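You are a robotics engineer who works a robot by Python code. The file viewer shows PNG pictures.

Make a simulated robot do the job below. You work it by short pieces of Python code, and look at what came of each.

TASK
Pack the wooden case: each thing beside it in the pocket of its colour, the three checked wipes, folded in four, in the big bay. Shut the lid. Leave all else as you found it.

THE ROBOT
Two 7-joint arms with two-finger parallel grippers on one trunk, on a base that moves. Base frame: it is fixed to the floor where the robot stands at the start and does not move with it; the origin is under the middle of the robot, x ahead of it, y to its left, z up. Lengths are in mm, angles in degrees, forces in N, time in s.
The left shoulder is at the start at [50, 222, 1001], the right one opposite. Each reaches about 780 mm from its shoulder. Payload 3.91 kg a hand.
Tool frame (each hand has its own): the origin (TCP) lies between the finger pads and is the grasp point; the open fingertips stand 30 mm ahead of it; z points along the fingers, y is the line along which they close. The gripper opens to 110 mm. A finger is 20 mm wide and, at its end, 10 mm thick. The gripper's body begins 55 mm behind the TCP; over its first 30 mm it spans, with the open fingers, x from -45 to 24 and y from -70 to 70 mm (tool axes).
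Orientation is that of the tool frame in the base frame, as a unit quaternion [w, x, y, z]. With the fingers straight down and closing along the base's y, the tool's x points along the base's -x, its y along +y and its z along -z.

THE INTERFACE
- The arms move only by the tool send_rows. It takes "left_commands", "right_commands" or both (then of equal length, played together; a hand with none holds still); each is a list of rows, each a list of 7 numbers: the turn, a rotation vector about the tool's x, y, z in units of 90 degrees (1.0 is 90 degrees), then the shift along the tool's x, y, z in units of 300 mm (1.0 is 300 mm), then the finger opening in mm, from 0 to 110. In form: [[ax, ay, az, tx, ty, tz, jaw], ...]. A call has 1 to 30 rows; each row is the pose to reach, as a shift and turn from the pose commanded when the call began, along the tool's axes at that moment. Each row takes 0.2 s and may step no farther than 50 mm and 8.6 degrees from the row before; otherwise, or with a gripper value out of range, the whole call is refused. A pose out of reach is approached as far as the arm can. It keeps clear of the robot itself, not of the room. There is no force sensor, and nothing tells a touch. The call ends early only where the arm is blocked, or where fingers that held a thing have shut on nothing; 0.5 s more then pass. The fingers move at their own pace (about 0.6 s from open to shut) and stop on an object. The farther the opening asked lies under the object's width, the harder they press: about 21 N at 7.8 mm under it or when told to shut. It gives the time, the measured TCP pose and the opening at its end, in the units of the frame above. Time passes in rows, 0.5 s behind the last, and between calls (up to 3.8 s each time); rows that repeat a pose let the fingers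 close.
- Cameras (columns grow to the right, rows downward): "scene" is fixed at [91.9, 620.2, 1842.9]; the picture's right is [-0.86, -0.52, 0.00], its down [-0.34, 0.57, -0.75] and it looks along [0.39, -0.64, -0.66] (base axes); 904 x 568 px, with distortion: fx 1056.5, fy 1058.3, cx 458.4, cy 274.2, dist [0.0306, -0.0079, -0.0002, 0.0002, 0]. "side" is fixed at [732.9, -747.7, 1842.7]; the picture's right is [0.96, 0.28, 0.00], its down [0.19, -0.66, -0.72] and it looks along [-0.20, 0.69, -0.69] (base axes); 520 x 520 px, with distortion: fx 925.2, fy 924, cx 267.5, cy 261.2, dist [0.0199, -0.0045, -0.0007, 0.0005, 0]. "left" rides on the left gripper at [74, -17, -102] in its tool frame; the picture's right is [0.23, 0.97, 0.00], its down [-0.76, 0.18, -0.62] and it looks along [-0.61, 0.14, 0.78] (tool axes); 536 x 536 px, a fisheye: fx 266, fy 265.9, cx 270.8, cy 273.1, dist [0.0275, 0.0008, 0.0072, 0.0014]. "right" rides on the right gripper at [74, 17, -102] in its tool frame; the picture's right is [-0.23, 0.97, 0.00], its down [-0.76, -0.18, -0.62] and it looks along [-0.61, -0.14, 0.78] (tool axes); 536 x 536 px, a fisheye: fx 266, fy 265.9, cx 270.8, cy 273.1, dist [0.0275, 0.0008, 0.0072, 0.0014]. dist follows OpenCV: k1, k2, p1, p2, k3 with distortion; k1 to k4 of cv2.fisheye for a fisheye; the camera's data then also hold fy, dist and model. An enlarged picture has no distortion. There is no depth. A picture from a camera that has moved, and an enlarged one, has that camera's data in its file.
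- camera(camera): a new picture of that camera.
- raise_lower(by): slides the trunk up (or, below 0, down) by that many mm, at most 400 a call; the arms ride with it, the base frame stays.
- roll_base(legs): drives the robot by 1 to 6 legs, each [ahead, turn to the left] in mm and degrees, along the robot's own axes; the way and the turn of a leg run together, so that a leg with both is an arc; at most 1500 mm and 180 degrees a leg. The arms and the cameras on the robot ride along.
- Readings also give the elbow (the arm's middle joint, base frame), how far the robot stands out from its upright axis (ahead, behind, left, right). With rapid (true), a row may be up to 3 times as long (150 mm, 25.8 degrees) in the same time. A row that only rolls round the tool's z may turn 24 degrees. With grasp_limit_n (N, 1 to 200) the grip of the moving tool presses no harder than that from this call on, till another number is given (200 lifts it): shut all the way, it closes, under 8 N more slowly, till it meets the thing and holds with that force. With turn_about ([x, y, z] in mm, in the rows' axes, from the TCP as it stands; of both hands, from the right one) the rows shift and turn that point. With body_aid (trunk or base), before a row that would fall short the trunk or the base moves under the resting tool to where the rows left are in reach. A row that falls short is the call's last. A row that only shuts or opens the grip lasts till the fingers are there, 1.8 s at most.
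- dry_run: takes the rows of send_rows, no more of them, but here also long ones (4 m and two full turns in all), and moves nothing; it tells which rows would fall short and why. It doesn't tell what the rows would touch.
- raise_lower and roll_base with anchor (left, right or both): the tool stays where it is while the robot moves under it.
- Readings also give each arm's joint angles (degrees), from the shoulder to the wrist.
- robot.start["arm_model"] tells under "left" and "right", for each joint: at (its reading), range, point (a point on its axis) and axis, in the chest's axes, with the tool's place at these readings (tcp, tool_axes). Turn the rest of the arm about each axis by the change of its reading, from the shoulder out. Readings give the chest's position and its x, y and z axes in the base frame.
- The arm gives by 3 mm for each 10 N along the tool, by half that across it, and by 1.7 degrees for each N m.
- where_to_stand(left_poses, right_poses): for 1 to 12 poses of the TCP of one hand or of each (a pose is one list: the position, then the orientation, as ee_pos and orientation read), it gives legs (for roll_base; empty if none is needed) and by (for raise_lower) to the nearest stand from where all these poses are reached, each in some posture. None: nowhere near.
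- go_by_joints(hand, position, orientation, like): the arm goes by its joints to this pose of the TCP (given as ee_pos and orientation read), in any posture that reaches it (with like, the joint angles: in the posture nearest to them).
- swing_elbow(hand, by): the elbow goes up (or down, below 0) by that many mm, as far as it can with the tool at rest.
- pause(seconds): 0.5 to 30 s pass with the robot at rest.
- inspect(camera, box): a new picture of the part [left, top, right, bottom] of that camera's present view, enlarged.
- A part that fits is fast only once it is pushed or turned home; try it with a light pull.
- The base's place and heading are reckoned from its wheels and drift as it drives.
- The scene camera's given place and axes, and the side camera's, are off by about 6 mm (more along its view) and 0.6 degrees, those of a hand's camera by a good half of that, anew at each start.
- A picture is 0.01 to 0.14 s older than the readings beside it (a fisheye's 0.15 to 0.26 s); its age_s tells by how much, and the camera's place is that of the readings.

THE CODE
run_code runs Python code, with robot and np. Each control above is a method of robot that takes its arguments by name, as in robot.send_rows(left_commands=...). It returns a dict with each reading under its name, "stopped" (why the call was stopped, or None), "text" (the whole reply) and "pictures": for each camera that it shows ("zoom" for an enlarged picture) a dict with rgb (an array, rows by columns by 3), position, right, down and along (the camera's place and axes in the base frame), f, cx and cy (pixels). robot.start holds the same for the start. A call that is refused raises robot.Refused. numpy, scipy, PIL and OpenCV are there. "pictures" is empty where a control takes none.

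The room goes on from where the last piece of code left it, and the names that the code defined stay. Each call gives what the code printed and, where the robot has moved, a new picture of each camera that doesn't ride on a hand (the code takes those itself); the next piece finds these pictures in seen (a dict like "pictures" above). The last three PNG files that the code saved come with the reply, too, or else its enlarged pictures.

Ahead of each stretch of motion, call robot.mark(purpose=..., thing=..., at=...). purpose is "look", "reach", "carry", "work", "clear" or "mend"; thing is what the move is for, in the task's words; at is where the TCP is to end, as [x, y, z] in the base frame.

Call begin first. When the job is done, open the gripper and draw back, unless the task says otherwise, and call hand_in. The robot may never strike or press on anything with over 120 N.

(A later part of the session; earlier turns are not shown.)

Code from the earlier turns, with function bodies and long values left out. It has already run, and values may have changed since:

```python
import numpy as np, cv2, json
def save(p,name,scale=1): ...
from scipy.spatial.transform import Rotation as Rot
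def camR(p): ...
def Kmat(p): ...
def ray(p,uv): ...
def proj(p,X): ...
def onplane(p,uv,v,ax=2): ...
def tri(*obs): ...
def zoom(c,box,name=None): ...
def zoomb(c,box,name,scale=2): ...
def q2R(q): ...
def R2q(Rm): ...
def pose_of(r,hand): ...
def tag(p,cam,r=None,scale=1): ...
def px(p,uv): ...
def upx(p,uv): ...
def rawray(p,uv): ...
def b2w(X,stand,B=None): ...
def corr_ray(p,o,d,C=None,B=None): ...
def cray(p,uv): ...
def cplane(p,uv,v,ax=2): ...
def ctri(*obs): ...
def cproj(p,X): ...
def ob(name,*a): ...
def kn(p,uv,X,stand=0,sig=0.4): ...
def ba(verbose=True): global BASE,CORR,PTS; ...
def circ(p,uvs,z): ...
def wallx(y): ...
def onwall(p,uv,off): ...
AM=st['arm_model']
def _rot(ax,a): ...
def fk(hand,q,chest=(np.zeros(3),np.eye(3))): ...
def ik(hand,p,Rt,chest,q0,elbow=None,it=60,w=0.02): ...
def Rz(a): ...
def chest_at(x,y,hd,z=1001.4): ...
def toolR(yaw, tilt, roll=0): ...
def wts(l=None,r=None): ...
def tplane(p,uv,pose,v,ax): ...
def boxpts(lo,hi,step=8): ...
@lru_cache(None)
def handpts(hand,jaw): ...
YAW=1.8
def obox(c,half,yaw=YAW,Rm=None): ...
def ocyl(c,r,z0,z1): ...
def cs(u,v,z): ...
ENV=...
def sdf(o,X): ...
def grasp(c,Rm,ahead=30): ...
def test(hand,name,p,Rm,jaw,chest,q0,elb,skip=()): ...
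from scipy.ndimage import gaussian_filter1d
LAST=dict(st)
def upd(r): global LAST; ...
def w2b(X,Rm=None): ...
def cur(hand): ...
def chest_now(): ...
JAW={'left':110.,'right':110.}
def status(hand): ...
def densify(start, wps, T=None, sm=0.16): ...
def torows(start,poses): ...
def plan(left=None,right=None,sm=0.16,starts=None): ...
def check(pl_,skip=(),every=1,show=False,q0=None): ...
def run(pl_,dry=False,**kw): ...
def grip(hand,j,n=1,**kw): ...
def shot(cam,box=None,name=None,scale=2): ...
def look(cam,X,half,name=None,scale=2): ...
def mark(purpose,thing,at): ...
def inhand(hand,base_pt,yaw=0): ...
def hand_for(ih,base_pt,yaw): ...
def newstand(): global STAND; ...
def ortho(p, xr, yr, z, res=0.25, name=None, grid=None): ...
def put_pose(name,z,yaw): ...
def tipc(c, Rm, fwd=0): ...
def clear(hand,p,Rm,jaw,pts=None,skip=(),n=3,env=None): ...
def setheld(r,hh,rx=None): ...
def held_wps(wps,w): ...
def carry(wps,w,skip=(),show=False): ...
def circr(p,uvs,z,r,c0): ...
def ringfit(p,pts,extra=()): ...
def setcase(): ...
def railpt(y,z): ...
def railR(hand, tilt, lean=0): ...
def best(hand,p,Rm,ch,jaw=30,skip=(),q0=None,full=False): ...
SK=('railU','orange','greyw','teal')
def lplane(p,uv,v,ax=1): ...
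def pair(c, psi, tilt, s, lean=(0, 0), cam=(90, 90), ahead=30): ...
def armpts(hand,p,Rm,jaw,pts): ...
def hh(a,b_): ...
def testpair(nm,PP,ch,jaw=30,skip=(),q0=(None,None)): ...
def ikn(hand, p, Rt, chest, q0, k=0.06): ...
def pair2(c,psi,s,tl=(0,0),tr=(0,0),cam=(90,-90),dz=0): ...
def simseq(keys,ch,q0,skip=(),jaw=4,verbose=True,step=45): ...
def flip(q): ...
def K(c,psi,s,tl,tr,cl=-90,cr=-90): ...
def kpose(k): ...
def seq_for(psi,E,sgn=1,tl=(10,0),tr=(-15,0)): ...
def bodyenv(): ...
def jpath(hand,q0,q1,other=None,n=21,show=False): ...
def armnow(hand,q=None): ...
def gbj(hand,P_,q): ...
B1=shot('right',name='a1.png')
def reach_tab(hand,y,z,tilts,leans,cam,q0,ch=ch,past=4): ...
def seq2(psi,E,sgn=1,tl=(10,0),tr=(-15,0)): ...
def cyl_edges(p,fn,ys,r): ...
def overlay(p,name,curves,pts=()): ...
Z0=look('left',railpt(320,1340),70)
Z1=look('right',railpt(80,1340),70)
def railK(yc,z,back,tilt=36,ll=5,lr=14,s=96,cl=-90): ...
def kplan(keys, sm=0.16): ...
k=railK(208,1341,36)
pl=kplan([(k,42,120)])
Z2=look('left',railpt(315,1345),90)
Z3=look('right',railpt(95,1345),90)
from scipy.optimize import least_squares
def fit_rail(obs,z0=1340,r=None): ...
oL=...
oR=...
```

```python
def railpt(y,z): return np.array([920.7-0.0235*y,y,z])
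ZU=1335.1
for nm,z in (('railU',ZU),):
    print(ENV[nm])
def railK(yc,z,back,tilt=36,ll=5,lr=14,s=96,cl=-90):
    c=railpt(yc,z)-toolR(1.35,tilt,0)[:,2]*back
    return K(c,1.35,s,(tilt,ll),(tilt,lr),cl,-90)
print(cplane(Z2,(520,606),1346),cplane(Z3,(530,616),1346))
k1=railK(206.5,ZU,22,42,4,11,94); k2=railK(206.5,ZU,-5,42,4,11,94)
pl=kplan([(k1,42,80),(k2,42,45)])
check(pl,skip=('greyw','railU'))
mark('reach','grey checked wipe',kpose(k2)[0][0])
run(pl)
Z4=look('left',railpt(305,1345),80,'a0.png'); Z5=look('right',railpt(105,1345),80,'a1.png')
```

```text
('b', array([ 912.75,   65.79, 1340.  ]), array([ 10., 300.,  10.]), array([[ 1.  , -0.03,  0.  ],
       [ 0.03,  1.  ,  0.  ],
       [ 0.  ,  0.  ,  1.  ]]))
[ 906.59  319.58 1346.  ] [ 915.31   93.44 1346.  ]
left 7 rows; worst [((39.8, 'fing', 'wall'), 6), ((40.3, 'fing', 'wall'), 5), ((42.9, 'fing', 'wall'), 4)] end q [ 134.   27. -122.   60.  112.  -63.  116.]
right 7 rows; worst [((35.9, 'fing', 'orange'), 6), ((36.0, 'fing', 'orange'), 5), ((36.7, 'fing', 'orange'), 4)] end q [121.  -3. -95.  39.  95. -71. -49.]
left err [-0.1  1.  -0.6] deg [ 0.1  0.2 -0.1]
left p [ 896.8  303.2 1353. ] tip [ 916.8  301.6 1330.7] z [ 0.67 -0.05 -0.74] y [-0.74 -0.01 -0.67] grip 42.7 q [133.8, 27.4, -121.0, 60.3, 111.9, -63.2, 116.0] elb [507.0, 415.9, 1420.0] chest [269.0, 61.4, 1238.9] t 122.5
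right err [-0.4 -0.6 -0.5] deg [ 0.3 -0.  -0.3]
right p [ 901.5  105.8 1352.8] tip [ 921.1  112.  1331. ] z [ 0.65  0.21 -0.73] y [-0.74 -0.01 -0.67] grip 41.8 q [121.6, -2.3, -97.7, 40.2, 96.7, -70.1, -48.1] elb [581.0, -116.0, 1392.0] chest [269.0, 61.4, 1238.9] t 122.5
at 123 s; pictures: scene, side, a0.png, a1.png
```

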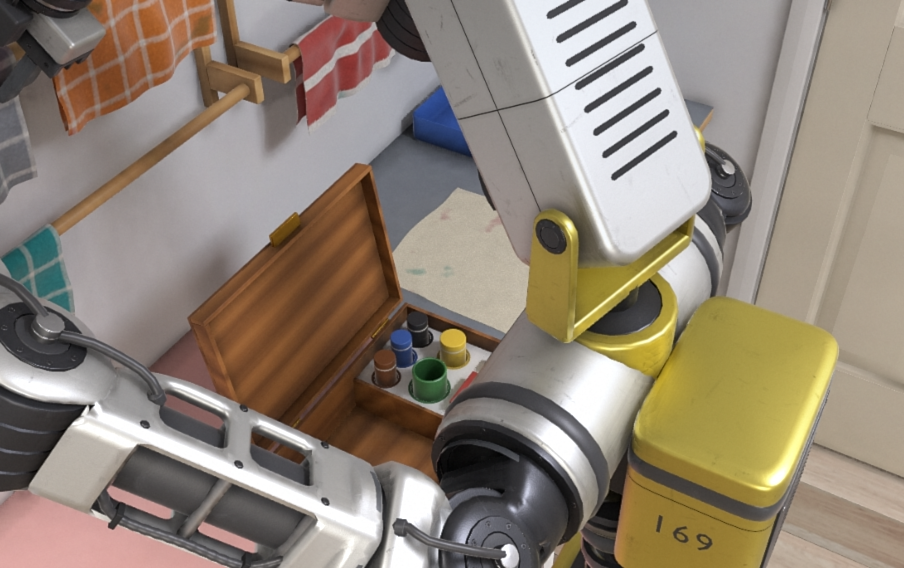

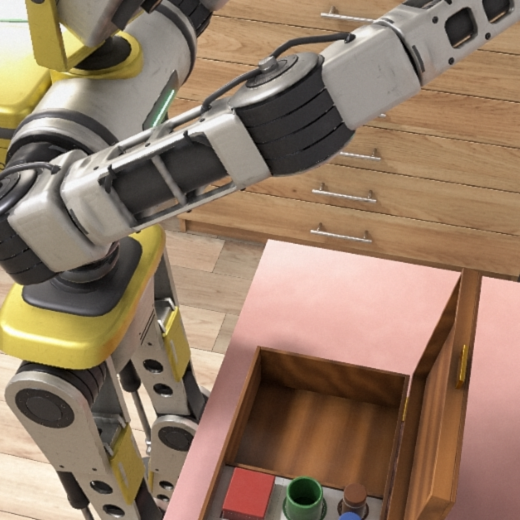

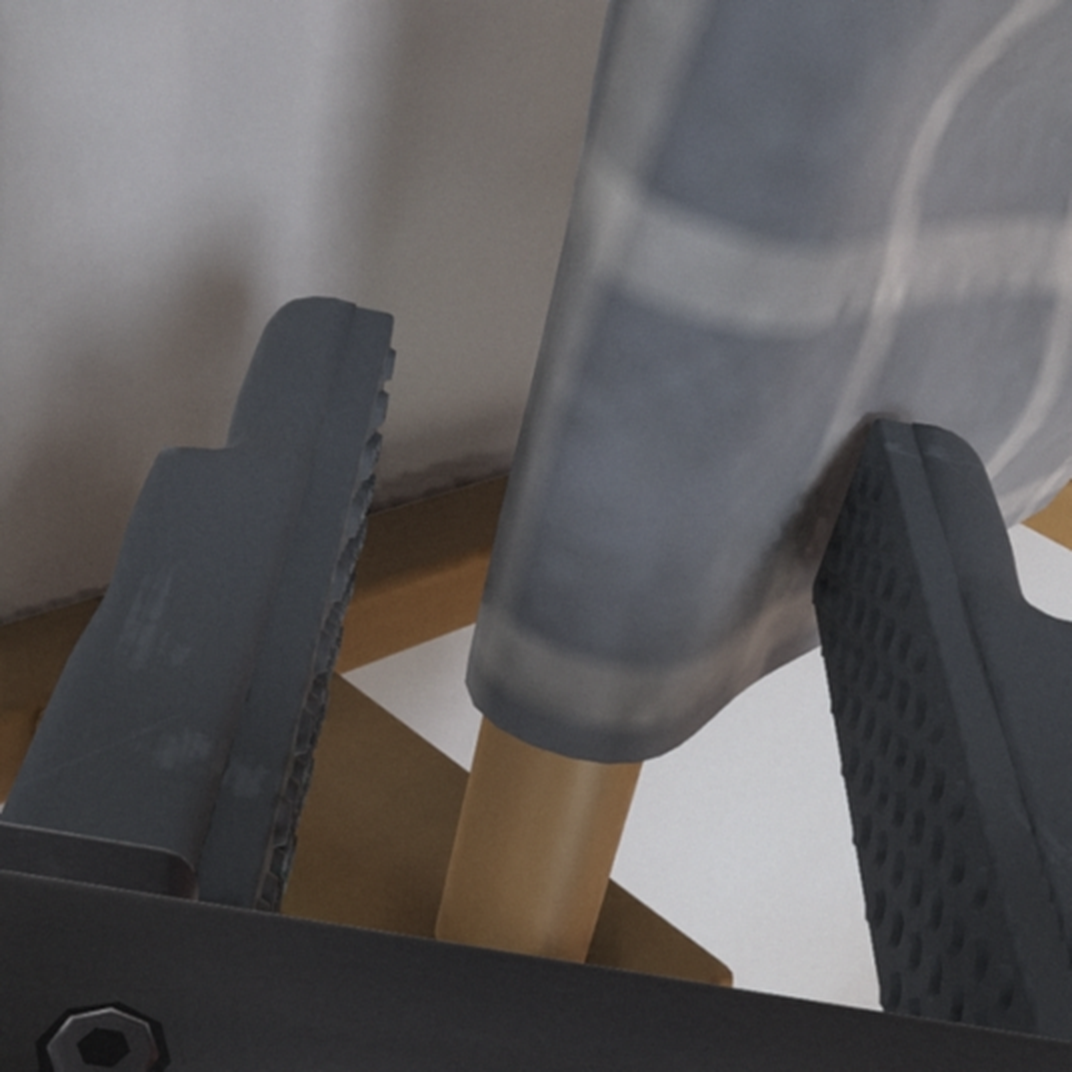

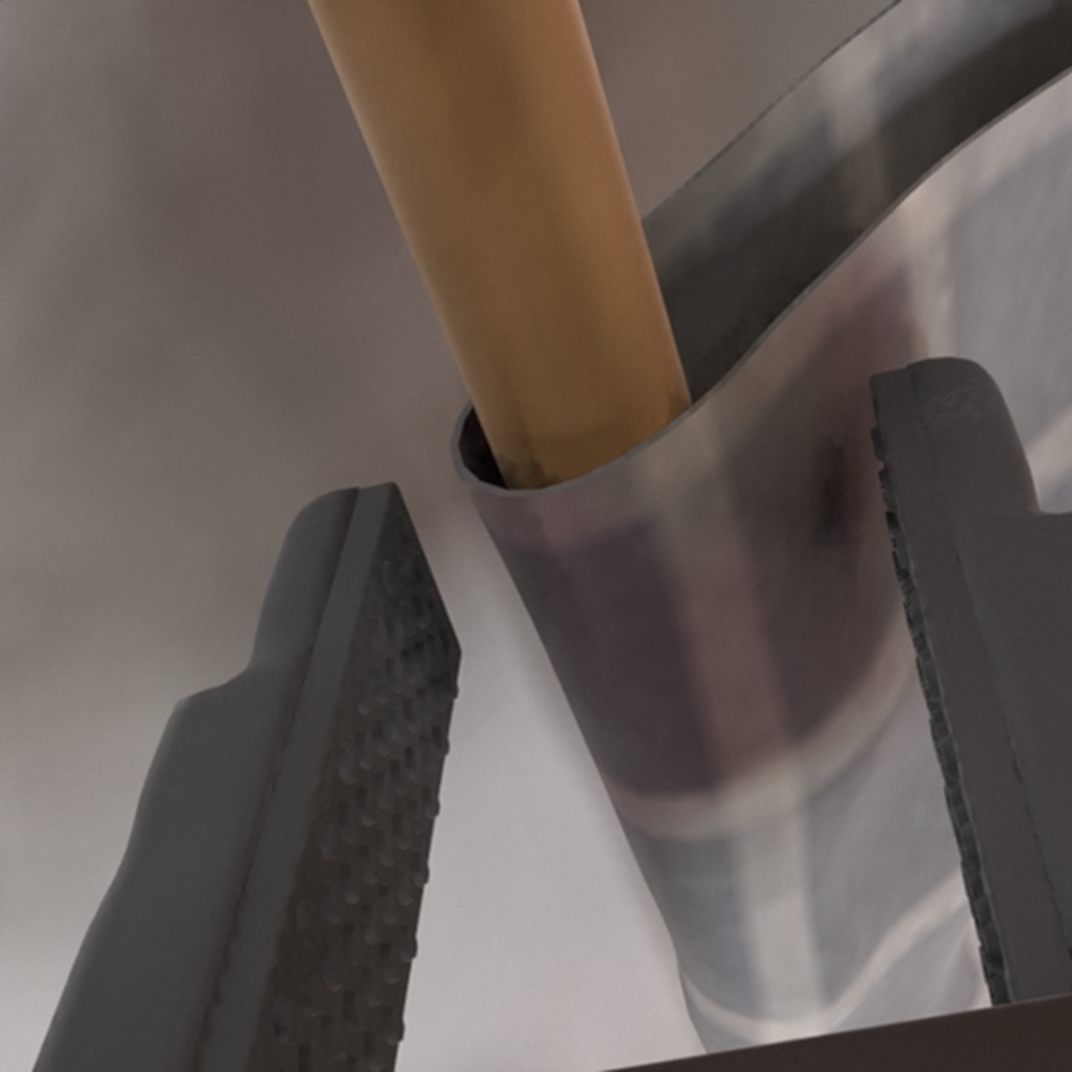

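```python
def fit_rail(obs,z0=1335.1,r=None):
    ax=np.array([-0.0235,1,0]); ax/=np.linalg.norm(ax)
    def res(v):
        c=railpt(0,z0)+[v[0],0,v[1]]; o_=[]
        for p,uv in obs:
            o,d=cray(p,uv); n=np.cross(d,ax); n/=np.linalg.norm(n); o_.append(abs((o-c)@n)-(r or v[2]))
        return o_
    s=least_squares(res,[0,0,8.]); return s.x.round(2),np.round(s.fun,2)
oL+= [(Z4,u) for u in [(482,720),(437,930),(642,765),(586,960)]]; oR+=[(Z5,u) for u in [(312,5),(500,470),(580,5),(690,395)]]
fl,fr=fit_rail(oL),fit_rail(oR); print(fl,fr)
if max(abs(fl[0][:2]).max(),abs(fr[0][:2]).max())<2.5:
    r=grip(['left','right'],0,n=1,grasp_limit_n=8); print(r['text'][-300:])
    Z6=look('left',railpt(305,1345),80,'a0.png'); Z7=look('right',railpt(105,1345),80,'a1.png')
```

```text
(array([ 0.08, -0.47,  8.1 ]), array([-0.16,  0.15, -0.02,  0.06, -0.03, -0.14, -0.34,  0.2 ,  0.19,  0.  , -0.04,  0.13])) (array([-1.27,  1.78,  8.14]), array([-0.59,  0.09,  0.25,  0.25, -0.38,  0.31, -0.07, -0.11,  0.17,  0.41, -0.13, -0.2 ]))
left p [ 896.1  303.2 1353. ] tip [ 916.2  301.7 1330.7] z [ 0.67 -0.05 -0.74] y [-0.74 -0.01 -0.67] grip 19.1 q [133.9, 27.4, -121.1, 60.7, 111.6, -63.0, 116.3] elb [507.0, 415.9, 1420.0] chest [268.7, 61.4, 1238.9] t 124.4
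right p [ 901.3  105.9 1353.5] tip [ 921.   112.2 1331.8] z [ 0.66  0.21 -0.72] y [-0.74 -0.01 -0.67] grip 18.9 q [121.6, -2.2, -97.6, 40.4, 96.5, -70.0, -47.9] elb [581.0, -116.0, 1392.0] chest [268.7, 61.4, 1238.9] t 124.4
nts allow a turn about the tool's z of: [220.0, -120.0]
trunk travel left (down, up): [-481.0, 2.0]
robot x, y, heading: [264.2, 61.0, 2.3]
stands out: [670.0, 290.0, 420.0, 290.0]
chest position: [268.7, 61.4, 1238.9]
chest axes: [[0.999, 0.0442, 0.0002], [-0.0442, 0.999, 0.0], [-0.0002, 0.0, 1.0]]
at 125 s; pictures: scene, side, a0.png, a1.png
```

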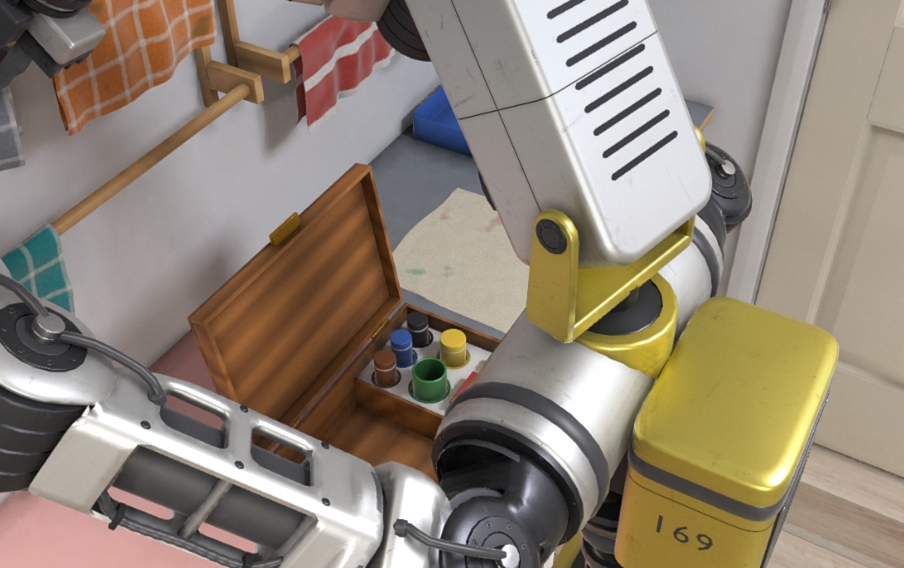

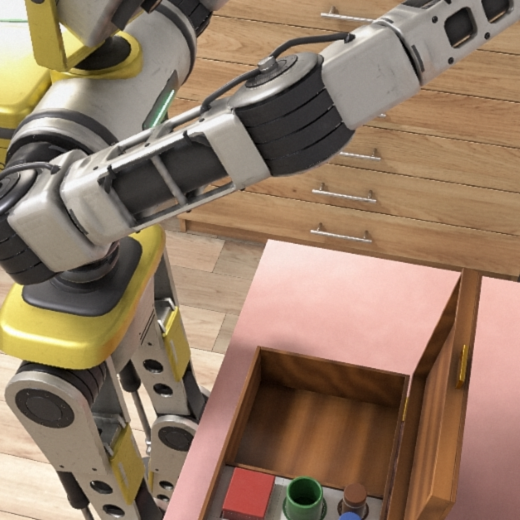

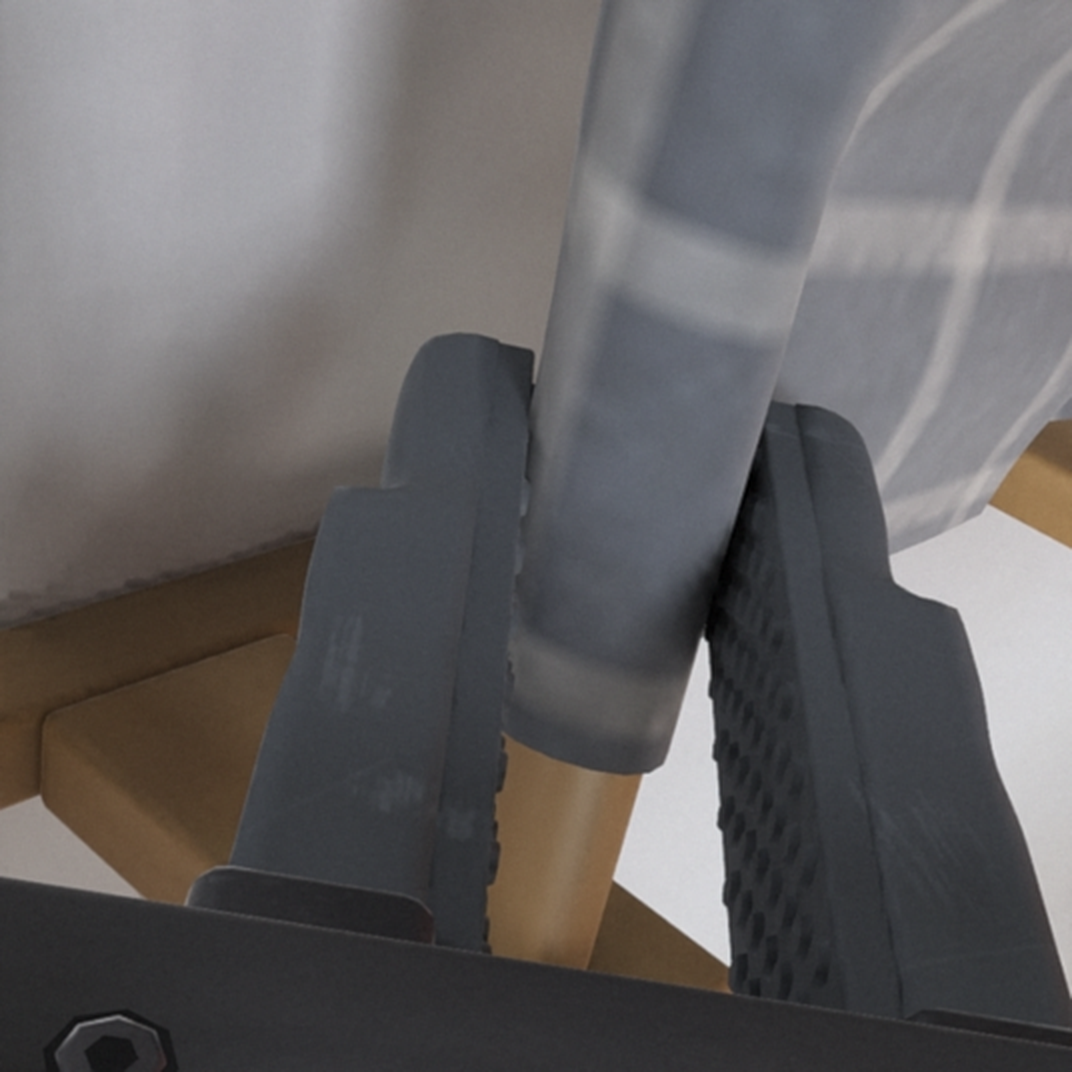

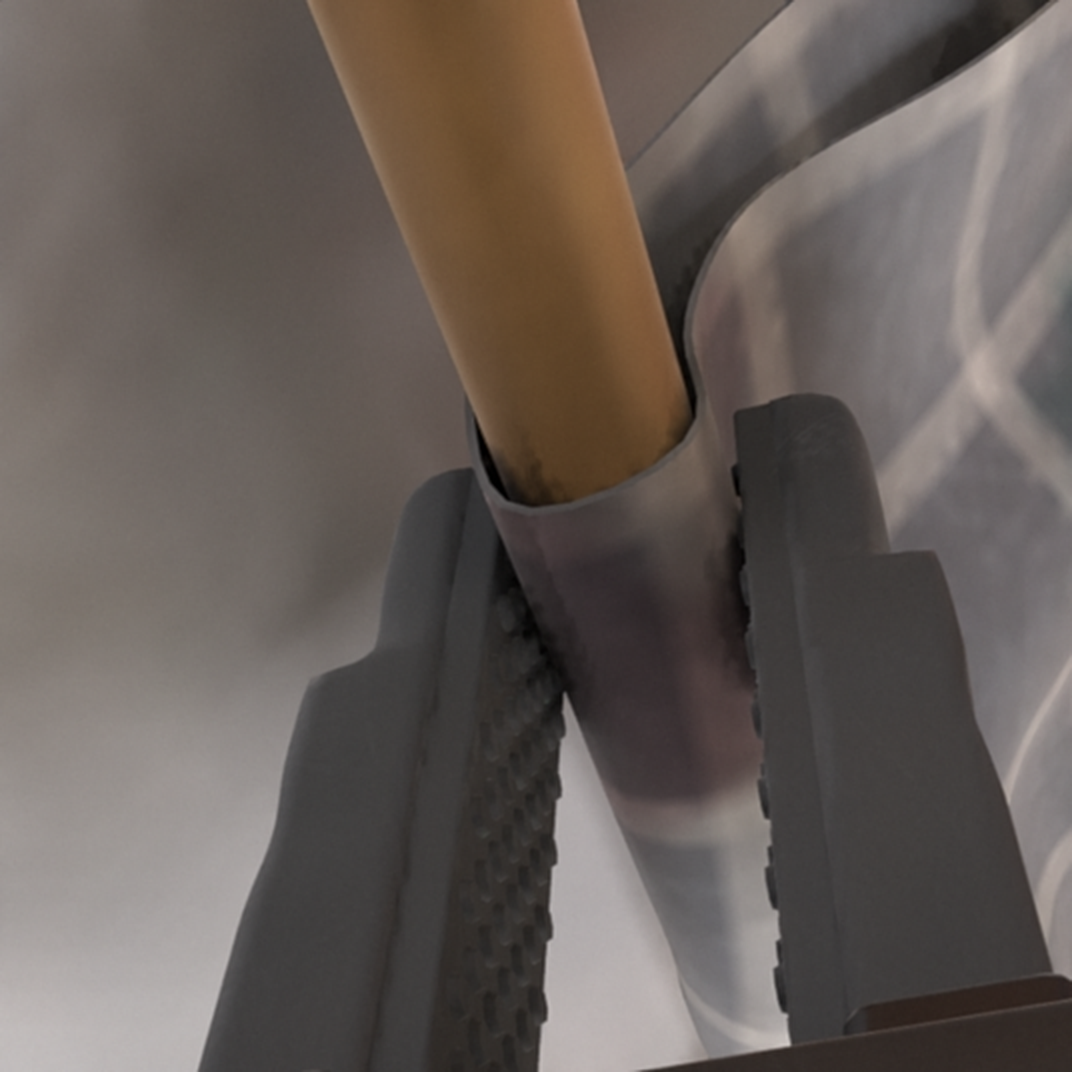

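```python
def retract(d,n,tilt,hold=0,**kw):
    zax=toolR(1.35,tilt,0)[:,2]; cmd={}
    for h in ('left','right'):
        p,Rm=cur(h); t=-(Rm.T@zax)
        cmd[h+'_commands']=[[0,0,0,*map(float,t*d*min(1,(i+1)/n)/300),0.] for i in range(n+hold)]
    r=upd(robot.send_rows(**cmd,**kw))
    for h in ('left','right'): status(h)
    return r
mark('work','grey checked wipe',kpose(railK(206.5,ZU,14,42,4,11,94))[0][0])
r=retract(18,7,42); print(r['stopped'])
Z8=look('left',railpt(305,1350),80,'a0.png'); Z9=look('right',railpt(105,1350),80,'a1.png')
```

```text
left p [ 882.3  302.1 1369.9] tip [ 902.5  300.5 1347.7] z [ 0.67 -0.05 -0.74] y [-0.74 -0.02 -0.67] grip 2.7 q [136.0, 28.3, -120.3, 62.1, 111.6, -64.9, 117.0] elb [498.0, 420.0, 1426.0] chest [267.2, 61.1, 1239.0] t 127.1
right p [ 885.7  106.4 1369.7] tip [ 905.3  112.5 1347.9] z [ 0.65  0.2  -0.73] y [-0.74 -0.02 -0.67] grip 6.1 q [123.6, -1.6, -96.6, 42.1, 96.7, -72.2, -47.1] elb [576.0, -119.0, 1401.0] chest [267.2, 61.1, 1239.0] t 127.1
None
at 128 s; pictures: scene, side, a0.png, a1.png
```

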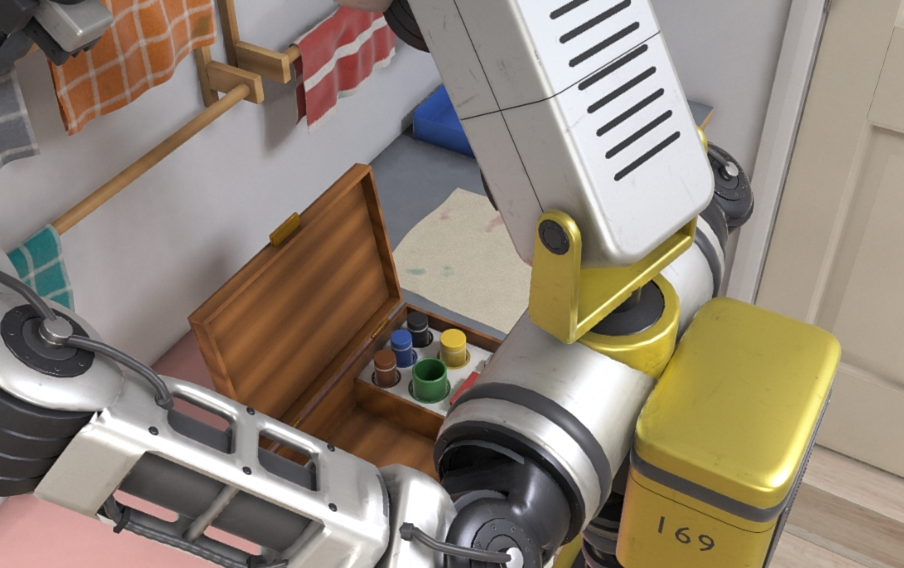

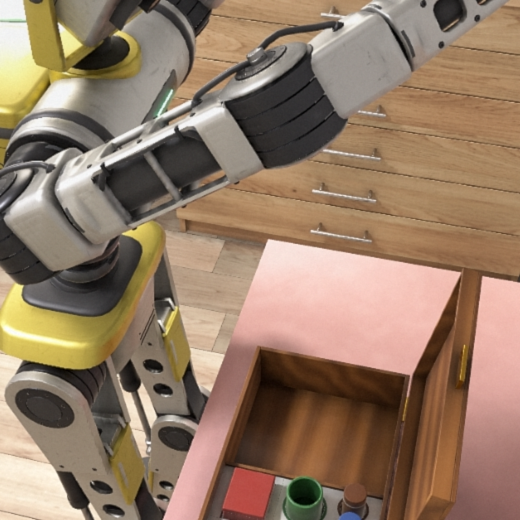

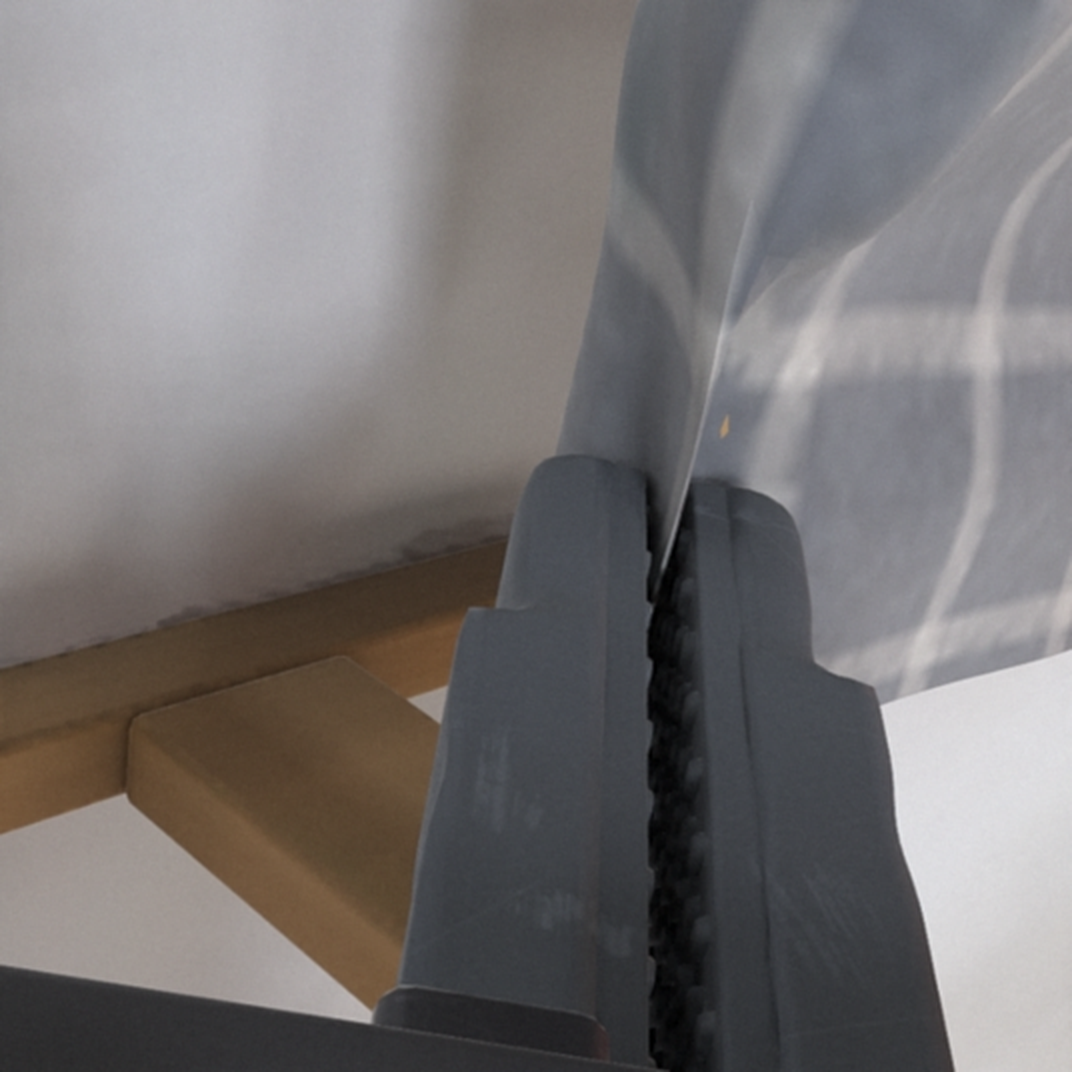

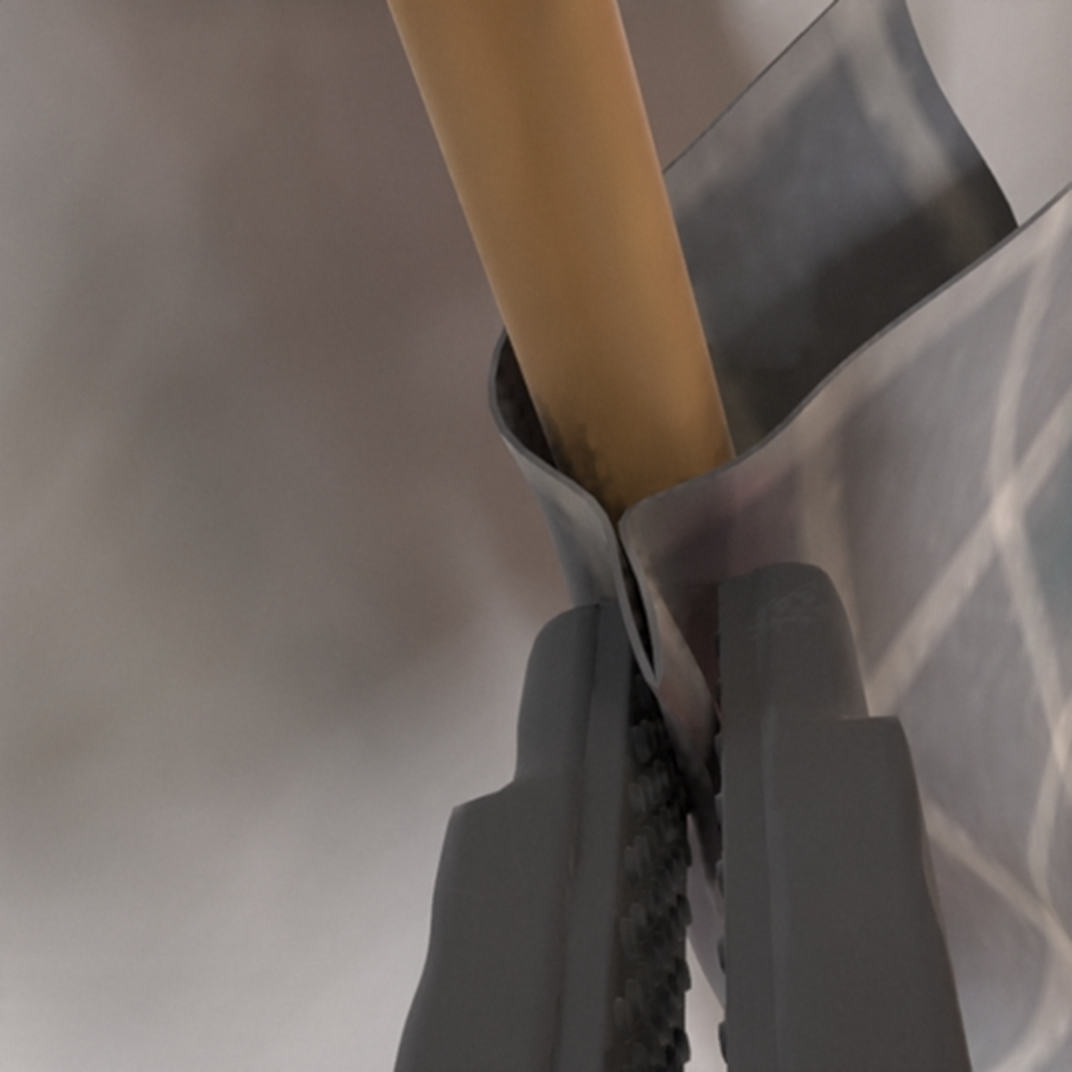

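```python
ENV['railU']=('b',np.array([919.1,65.8,ZU]),np.array([8.,300,8]),Rz(1.35)); ENV.pop('greyw',None)
ch=chest_now(); qL=np.array(LAST['left_joint angles']); qR=np.array(LAST['right_joint angles'])
def seq3(psi,E,tl,tr,s=94):
    a=Rz(psi)@[0,1,0]; b_=Rz(psi)@[-1,0,0]; E=np.array([*E,0.]); C=E+a*115
    return [('now',railK(206.5,ZU,16,42,4,11,s)),('off',K((770,208,1400),YAW,s,(36,4),(36,11))),('out',K((700,215,1200),-25,s,(20,3),(15,5))),
     ('lay0',K(C-b_*60+[0,0,895],psi,s,tl,tr)),('lay1',K(C+b_*52+[0,0,784],psi,s,tl,tr)),('sweep',K(C+b_*80+[0,0,790],psi,s,tl,tr)),('up',K(E+a*60+[0,0,870],psi+45,85,(5,10),(0,10),0)),
     ('pinch',K(E+[0,0,779],psi+90,50,(8,14),(8,14),90))]
for psi in (-55,-65,-75):
  for E in ((555,195),(600,200),(555,215)):
    for tr in ((-15,0),(0,0),(0,15),(-10,15)):
        tot,q=simseq(seq3(psi,E,(10,0),tr),ch,(qL,qR),verbose=False)
        print(psi,E,tr,' '.join('e%.0f m%.0f'%t for t in tot[2:]))
```

```text
-55 (555, 195) (-15, 0) e0 m23 e0 m5 e0 m1 e0 m5 e0 m16
-55 (555, 195) (0, 0) e0 m14 e0 m2 e35 m2 e0 m5 e0 m16
-55 (555, 195) (0, 15) e0 m16 e0 m2 e0 m2 e0 m8 e0 m16
-55 (555, 195) (-10, 15) e0 m22 e0 m5 e0 m2 e0 m7 e0 m16
-55 (600, 200) (-15, 0) e0 m24 e0 m4 e0 m0 e0 m5 e0 m22
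-55 (600, 200) (0, 0) e0 m14 e0 m1 e34 m1 e0 m4 e0 m22
-55 (600, 200) (0, 15) e0 m17 e0 m3 e0 m3 e0 m9 e0 m22
-55 (600, 200) (-10, 15) e0 m23 e0 m6 e0 m3 e0 m7 e0 m22
-55 (555, 215) (-15, 0) e0 m22 e0 m1 e0 m1 e0 m5 e0 m16
-55 (555, 215) (0, 0) e0 m11 e17 m0 e62 m0 e0 m1 e0 m16
-55 (555, 215) (0, 15) e0 m12 e0 m2 e0 m1 e0 m7 e0 m16
-55 (555, 215) (-10, 15) e0 m20 e0 m2 e0 m2 e0 m6 e0 m16
-65 (555, 195) (-15, 0) e0 m25 e0 m5 e0 m1 e0 m5 e0 m17
-65 (555, 195) (0, 0) e0 m15 e0 m1 e40 m1 e0 m4 e0 m19
-65 (555, 195) (0, 15) e0 m14 e0 m4 e0 m2 e0 m9 e0 m19
-65 (555, 195) (-10, 15) e0 m20 e0 m3 e0 m3 e0 m8 e0 m19
-65 (600, 200) (-15, 0) e0 m25 e0 m5 e0 m0 e0 m5 e0 m22
-65 (600, 200) (0, 0) e0 m15 e36 m3 e79 m3 e0 m2 e0 m22
-65 (600, 200) (0, 15) e0 m16 e0 m2 e0 m0 e0 m7 e0 m22
-65 (600, 200) (-10, 15) e0 m21 e0 m4 e0 m1 e0 m6 e0 m22
-65 (555, 215) (-15, 0) e0 m23 e0 m2 e0 m1 e0 m5 e0 m19
-65 (555, 215) (0, 0) e0 m11 e24 m0 e70 m0 e0 m0 e0 m19
-65 (555, 215) (0, 15) e0 m10 e0 m1 e26 m1 e0 m6 e0 m19
-65 (555, 215) (-10, 15) e0 m18 e0 m4 e0 m3 e0 m8 e0 m19
-75 (555, 195) (-15, 0) e0 m22 e0 m5 e0 m2 e0 m5 e0 m15
-75 (555, 195) (0, 0) e0 m15 e0 m1 e42 m1 e0 m4 e0 m21
-75 (555, 195) (0, 15) e0 m12 e0 m2 e0 m0 e0 m7 e0 m21
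-75 (555, 195) (-10, 15) e0 m19 e0 m2 e0 m2 e0 m7 e0 m18
-75 (600, 200) (-15, 0) e0 m25 e0 m5 e0 m1 e0 m5 e0 m19
-75 (600, 200) (0, 0) e0 m16 e32 m4 e72 m4 e0 m1 e0 m21
-75 (600, 200) (0, 15) e0 m14 e0 m3 e43 m3 e0 m6 e0 m21
-75 (600, 200) (-10, 15) e0 m19 e0 m3 e0 m2 e0 m8 e0 m21
-75 (555, 215) (-15, 0) e0 m23 e0 m2 e0 m1 e0 m5 e0 m21
-75 (555, 215) (0, 0) e0 m12 e27 m1 e75 m1 e5 m0 e0 m21
-75 (555, 215) (0, 15) e0 m8 e0 m1 e48 m1 e0 m3 e0 m21
-75 (555, 215) (-10, 15) e0 m16 e0 m2 e0 m2 e0 m7 e0 m21
at 128 s; pictures: none, as the robot has not moved
```

```python
def seq4(psi,E,t0,t1,ln=(0,0),s=94,lp=16):
    a=Rz(psi)@[0,1,0]; b_=Rz(psi)@[-1,0,0]; E=np.array([*E,0.]); C=E+a*115
    return [('now',railK(206.5,ZU,16,42,4,11,s)),('off',K((770,208,1400),YAW,s,(36,4),(36,11))),('out',K((700,235,1200),-30,s,(15,3),(5,5))),
     ('lay0',K(C+b_*60+[0,0,895],psi,s,(t0[0],ln[0]),(t0[1],ln[1]))),('lay1',K(C-b_*52+[0,0,784],psi,s,(t1[0],ln[0]),(t1[1],ln[1]))),('up',K(E+a*60+[0,0,870],psi+45,85,(5,10),(0,10),0)),
     ('pinch',K(E+[0,0,779],psi+90,50,(8,lp-2),(8,lp+2),90)),('lift',K(E+a*90-b_*20+[0,0,1080],psi+85,50,(5,14),(5,14),90))]
for psi in (-70,-80,-90):
  for E in ((555,215),(555,230),(590,230)):
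    for t0,t1 in (((-10,-25),(-10,-15)),):
        tot,q=simseq(seq4(psi,E,t0,t1),ch,(qL,qR),verbose=False)
        print(psi,E,t0,t1,' '.join('e%.0f m%.0f'%t for t in tot[1:]))
_=simseq(seq4(-80,(560,222),(-10,-25),(-10,-15)),ch,(qL,qR),skip=('table','railU'))
```

```text
-70 (555, 215) (-10, -25) (-10, -15) e0 m21 e0 m8 e0 m10 e0 m16 e0 m15 e0 m8
-70 (555, 230) (-10, -25) (-10, -15) e0 m21 e0 m6 e0 m8 e0 m14 e0 m16 e0 m9
-70 (590, 230) (-10, -25) (-10, -15) e0 m21 e0 m7 e0 m9 e0 m15 e0 m18 e0 m16
-80 (555, 215) (-10, -25) (-10, -15) e0 m21 e0 m7 e0 m9 e0 m14 e0 m13 e0 m12
-80 (555, 230) (-10, -25) (-10, -15) e0 m21 e0 m5 e0 m6 e0 m13 e0 m14 e0 m12
-80 (590, 230) (-10, -25) (-10, -15) e0 m21 e0 m7 e0 m9 e0 m15 e0 m17 e0 m20
-90 (555, 215) (-10, -25) (-10, -15) e0 m21 e0 m4 e0 m6 e0 m10 e0 m11 e0 m14
-90 (555, 230) (-10, -25) (-10, -15) e0 m21 e0 m2 e0 m4 e0 m11 e0 m11 e0 m16
-90 (590, 230) (-10, -25) (-10, -15) e0 m21 e0 m5 e0 m7 e0 m14 e0 m14 e0 m18
off     l e  0 m 18 [ 152.   39. -117.   81.  115.  -82.  126.] [ 424.  460. 1451.] (48.5, 'fing', 'brk4') 
        r e  0 m 25 [136.   7. -91.  64. 105. -85. -32.] [ 532. -167. 1453.] (45.8, 'fing', 'orange') 74.0
out     l e  0 m 21 [ 133.   49. -118.   92.  118.  -81.   95.] [ 460.  504. 1374.] (94.3, 'body', 'brk4') 
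        r e  0 m 24 [127.   1. -98.  83. 121. -85.  21.] [ 564. -135. 1415.] (136.1, 'fing', 'orange') 60.0
lay0    l e  0 m 21 [  96.   31. -126.   81.   95.  -67.   56.] [ 566.  435. 1257.] (59.0, 'drum', 'teal') 
        r e  0 m  6 [  95.  -17. -124.   84.  102.  -31.   87.] [ 601.  -47. 1254.] (128.8, 'body', 'lidT') 43.0
lay1    l e  0 m 22 [  77.    8. -122.   53.   93.  -64.   57.] [ 595.  320. 1161.] (36.7, 'drum', 'lidL') 
        r e  0 m  8 [  84.   -9. -134.   85.   88.  -31.   88.] [ 611.  -90. 1196.] (16.8, 'body', 'cL') 43.0
up      l e  0 m 27 [  88.   53. -117.  102.   93.  -55.    8.] [ 492.  520. 1224.] (54.1, 'drum', 'teal') 
        r e  0 m 15 [  96.   -8. -125.  103.   77.  -49.   63.] [ 614.  -92. 1257.] (19.9, 'body', 'cL') 41.0
pinch   l e  0 m 23 [  68.   59. -124.  121.   35.  -41.    4.] [ 451.  538. 1168.] (172.0, 'body', 'cL') 
        r e  0 m 14 [  81.   -6. -133.   94.   54.  -34.   25.] [ 612. -106. 1179.] (12.3, 'cam', 'cL') 64.0
lift    l e  0 m 13 [ 112.   63. -105.  121.  104.  -74.  -31.] [ 445.  545. 1293.] (180.2, 'body', 'cL') 
        r e  0 m 17 [ 113.    7. -105.   96.  109.  -62.   -9.] [ 601. -166. 1350.] (47.6, 'body', 'cL') 57.0
at 128 s; pictures: none, as the robot has not moved
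```

```python
def kpath(keys,sm=0.2,jaw0=None,blend=4,wmax=36):
    # keys: [(k,jaw,speed)], the first is the present pose; smooth in the pair's own coordinates
    ts=[0.]
    for (a,_,_),(b_,_,v) in zip(keys[:-1],keys[1:]):
        d=0;an=0
        for s0,s1 in zip(np.linspace(0,1,6)[:-1],np.linspace(0,1,6)[1:]):
            Pa,Pb=kpose(a+(b_-a)*s0),kpose(a+(b_-a)*s1)
            d+=max(np.linalg.norm(x[0]-y[0]) for x,y in zip(Pa,Pb)); an+=max(np.degrees(Rot.from_matrix(x[1].T@y[1]).magnitude()) for x,y in zip(Pa,Pb))
        ts.append(ts[-1]+max(d/v,an/wmax,0.05))
    ts=np.array(ts); n=int(np.ceil((ts[-1]+3*sm)/0.2)); tt=np.arange(-100,n*10+101)*0.02; tc=np.clip(tt-sm,0,ts[-1])
    KK=np.array([k[0] for k in keys]); JJ=np.array([k[1] if isinstance(k[1],tuple) else (k[1],k[1]) for k in keys],float)
    Ks=gaussian_filter1d(np.stack([np.interp(tc,ts,KK[:,i]) for i in range(KK.shape[1])],1),sm/0.02,axis=0,mode='nearest')
    Js=np.stack([np.interp(tc,ts,JJ[:,i]) for i in range(2)],1)
    S0={h:cur(h)+(JAW[h],) for h in('left','right')}; P0_=kpose(KK[0]); out={'left':[],'right':[]}
    for i in range(1,n+1):
        k=Ks[100+10*i] if i<n else KK[-1]; j=Js[100+10*i] if i<n else JJ[-1]; w=max(0,1-i/min(blend,n))
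        for m,h in enumerate(('left','right')):
            p,Rm=kpose(k)[m]; dR=Rot.from_matrix(S0[h][1]@P0_[m][1].T).as_rotvec()
            out[h].append((p+w*(S0[h][0]-P0_[m][0]),Rot.from_rotvec(w*dR).as_matrix()@Rm,float(j[m])))
    print('start off by',[np.round(np.linalg.norm(S0[h][0]-P0_[m][0]),1) for m,h in enumerate(('left','right'))],'rows',n)
    return S0,out
def dry(pl_,step=1):
    S0,out=pl_; n=len(out[next(iter(out))]); idx=sorted(set(np.linspace(0,n-1,min(n,30)).round().astype(int)))
    cmd={k+'_commands':torows(S0[k],[v[i] for i in idx]) for k,v in out.items()}
    print(robot.dry_run(**cmd)['text'])
def hhcheck(pl_):
    S0,out=pl_; ch=chest_now(); q={h:np.array(LAST[h+'_joint angles']) for h in out}; m=[]; mg={h:(999,) for h in out}; cl={h:(999,) for h in out}
    for i in range(len(out['left'])):
        A=[]
        for h in ('left','right'):
            p,Rm,j=out[h][i]; q[h],e,pts=ikn(h,p,Rm,ch,q[h]); A.append(armpts(h,p,Rm,j,pts)); Rg_=AM[h]['Rg']; g=np.minimum(q[h]-Rg_[:,0],Rg_[:,1]-q[h])
            mg[h]=min(mg[h],(round(g.min()-e,0),'j%d'%(g.argmin()+1),i)); cl[h]=min(cl[h],clear(h,p,Rm,j,pts,SK,n=1)[0]+(i,))
        m.append((hh(*A),i))
    print('hand-hand',min(m),'margins',mg,'clear',cl,'end q',{h:q[h].round(0) for h in q})
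def laykeys(psi,E,s=94,L=115):
    a=Rz(psi)@[0,1,0]; b_=Rz(psi)@[-1,0,0]; C=np.array([*E,0.])+a*L
    return [(K(C+b_*82+[0,0,985],psi+4,s,(-5,0),(-22,2)),0,210),(K(C+b_*82+[0,0,908],psi,s,(-10,0),(-27,0)),0,150),(K(C+b_*52+[0,0,882],psi,s,(-10,0),(-25,0)),0,110),
            (K(C-b_*22+[0,0,808],psi,s,(-12,0),(-17,0)),0,110),(K(C-b_*52+[0,0,784],psi,s,(-12,0),(-15,0)),0,70)]
keys=[(railK(206.5,ZU,17,42,4,11,94),0,0),(K((878,207,1372),1.35,94,(41,4),(41,11)),0,70),(K((780,208,1400),0,94,(36,4),(36,11)),0,140),(K((720,215,1345),-8,94,(30,4),(28,9)),0,190),(K((690,255,1160),-42,94,(10,2),(-2,5)),0,210)]+laykeys(-76,(578,220))
pl=kpath(keys); SK=('table','railU'); hhcheck(pl); dry(pl)
```

```text
start off by [np.float64(0.3), np.float64(1.5)] rows 35
hand-hand (np.float64(43.0), 23) margins {'left': (np.float64(20.0), 'j1', 7), 'right': (np.float64(6.0), 'j2', 22)} clear {'left': (28.7, 'drum', 'teal', 32), 'right': (15.7, 'body', 'cL', 34)} end q {'left': array([  74.,    5., -118.,   42.,   93.,  -68.,   53.]), 'right': array([  78.,   -4., -125.,   79.,   88.,  -40.,   74.])}
every row is in reach
at 129 s; pictures: scene, side
```

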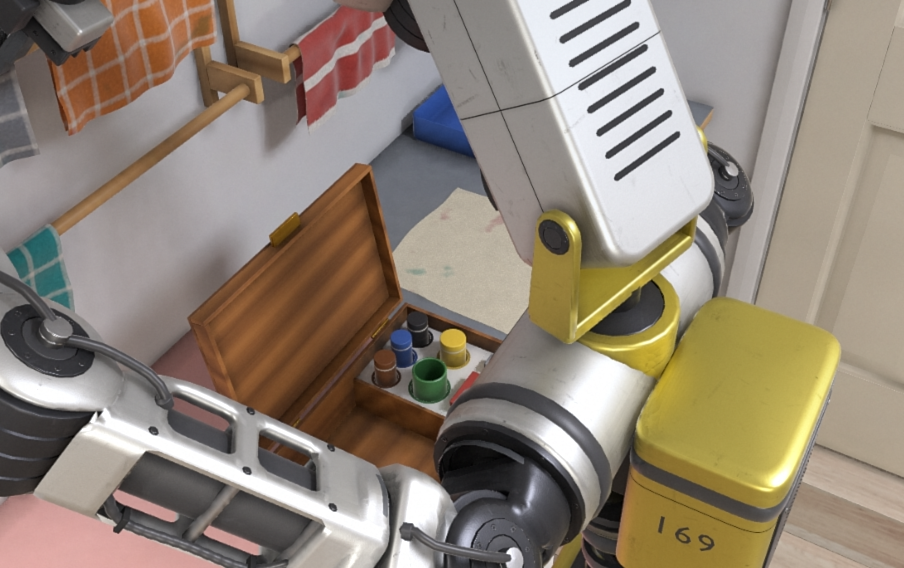

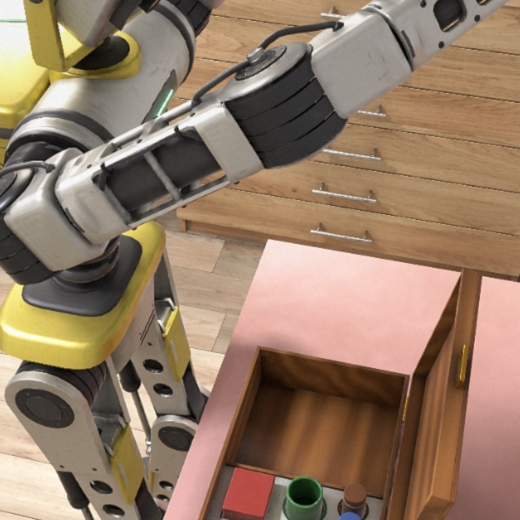

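```python
pl=kpath(keys[:6]); 
mark('carry','grey checked wipe',kpose(keys[-1][0])[0][0])
r=run(pl,grasp_limit_n=20)
C0=shot('left',name='a0.png'); C1=shot('right',name='a1.png')
```

```text
start off by [np.float64(0.3), np.float64(1.5)] rows 23
left err [ 1.5  1.2 -2.6] deg [ 0.3  0.2 -0.1]
left p [ 761.5  355.2 1012.3] tip [760.6 357.8 982.4] z [-0.03  0.09 -1.  ] y [-0.31  0.95  0.09] grip 2.2 q [106.7, 41.2, -123.3, 84.2, 102.2, -74.2, 53.5] elb [529.0, 479.0, 1296.0] chest [268.9, 61.4, 1238.9] t 133.6
right err [ 3.3 -0.  -2.4] deg [-0.1  0.1  0.3]
right p [ 586.2  287.3 1010.4] tip [583.6 298.2 982.6] z [-0.09  0.36 -0.93] y [-0.29  0.88  0.37] grip 2.3 q [104.8, -16.7, -114.3, 81.4, 115.8, -43.4, 71.3] elb [596.0, -43.0, 1302.0] chest [268.9, 61.4, 1238.9] t 133.6
at 134 s; pictures: scene, side, a0.png, a1.png
```

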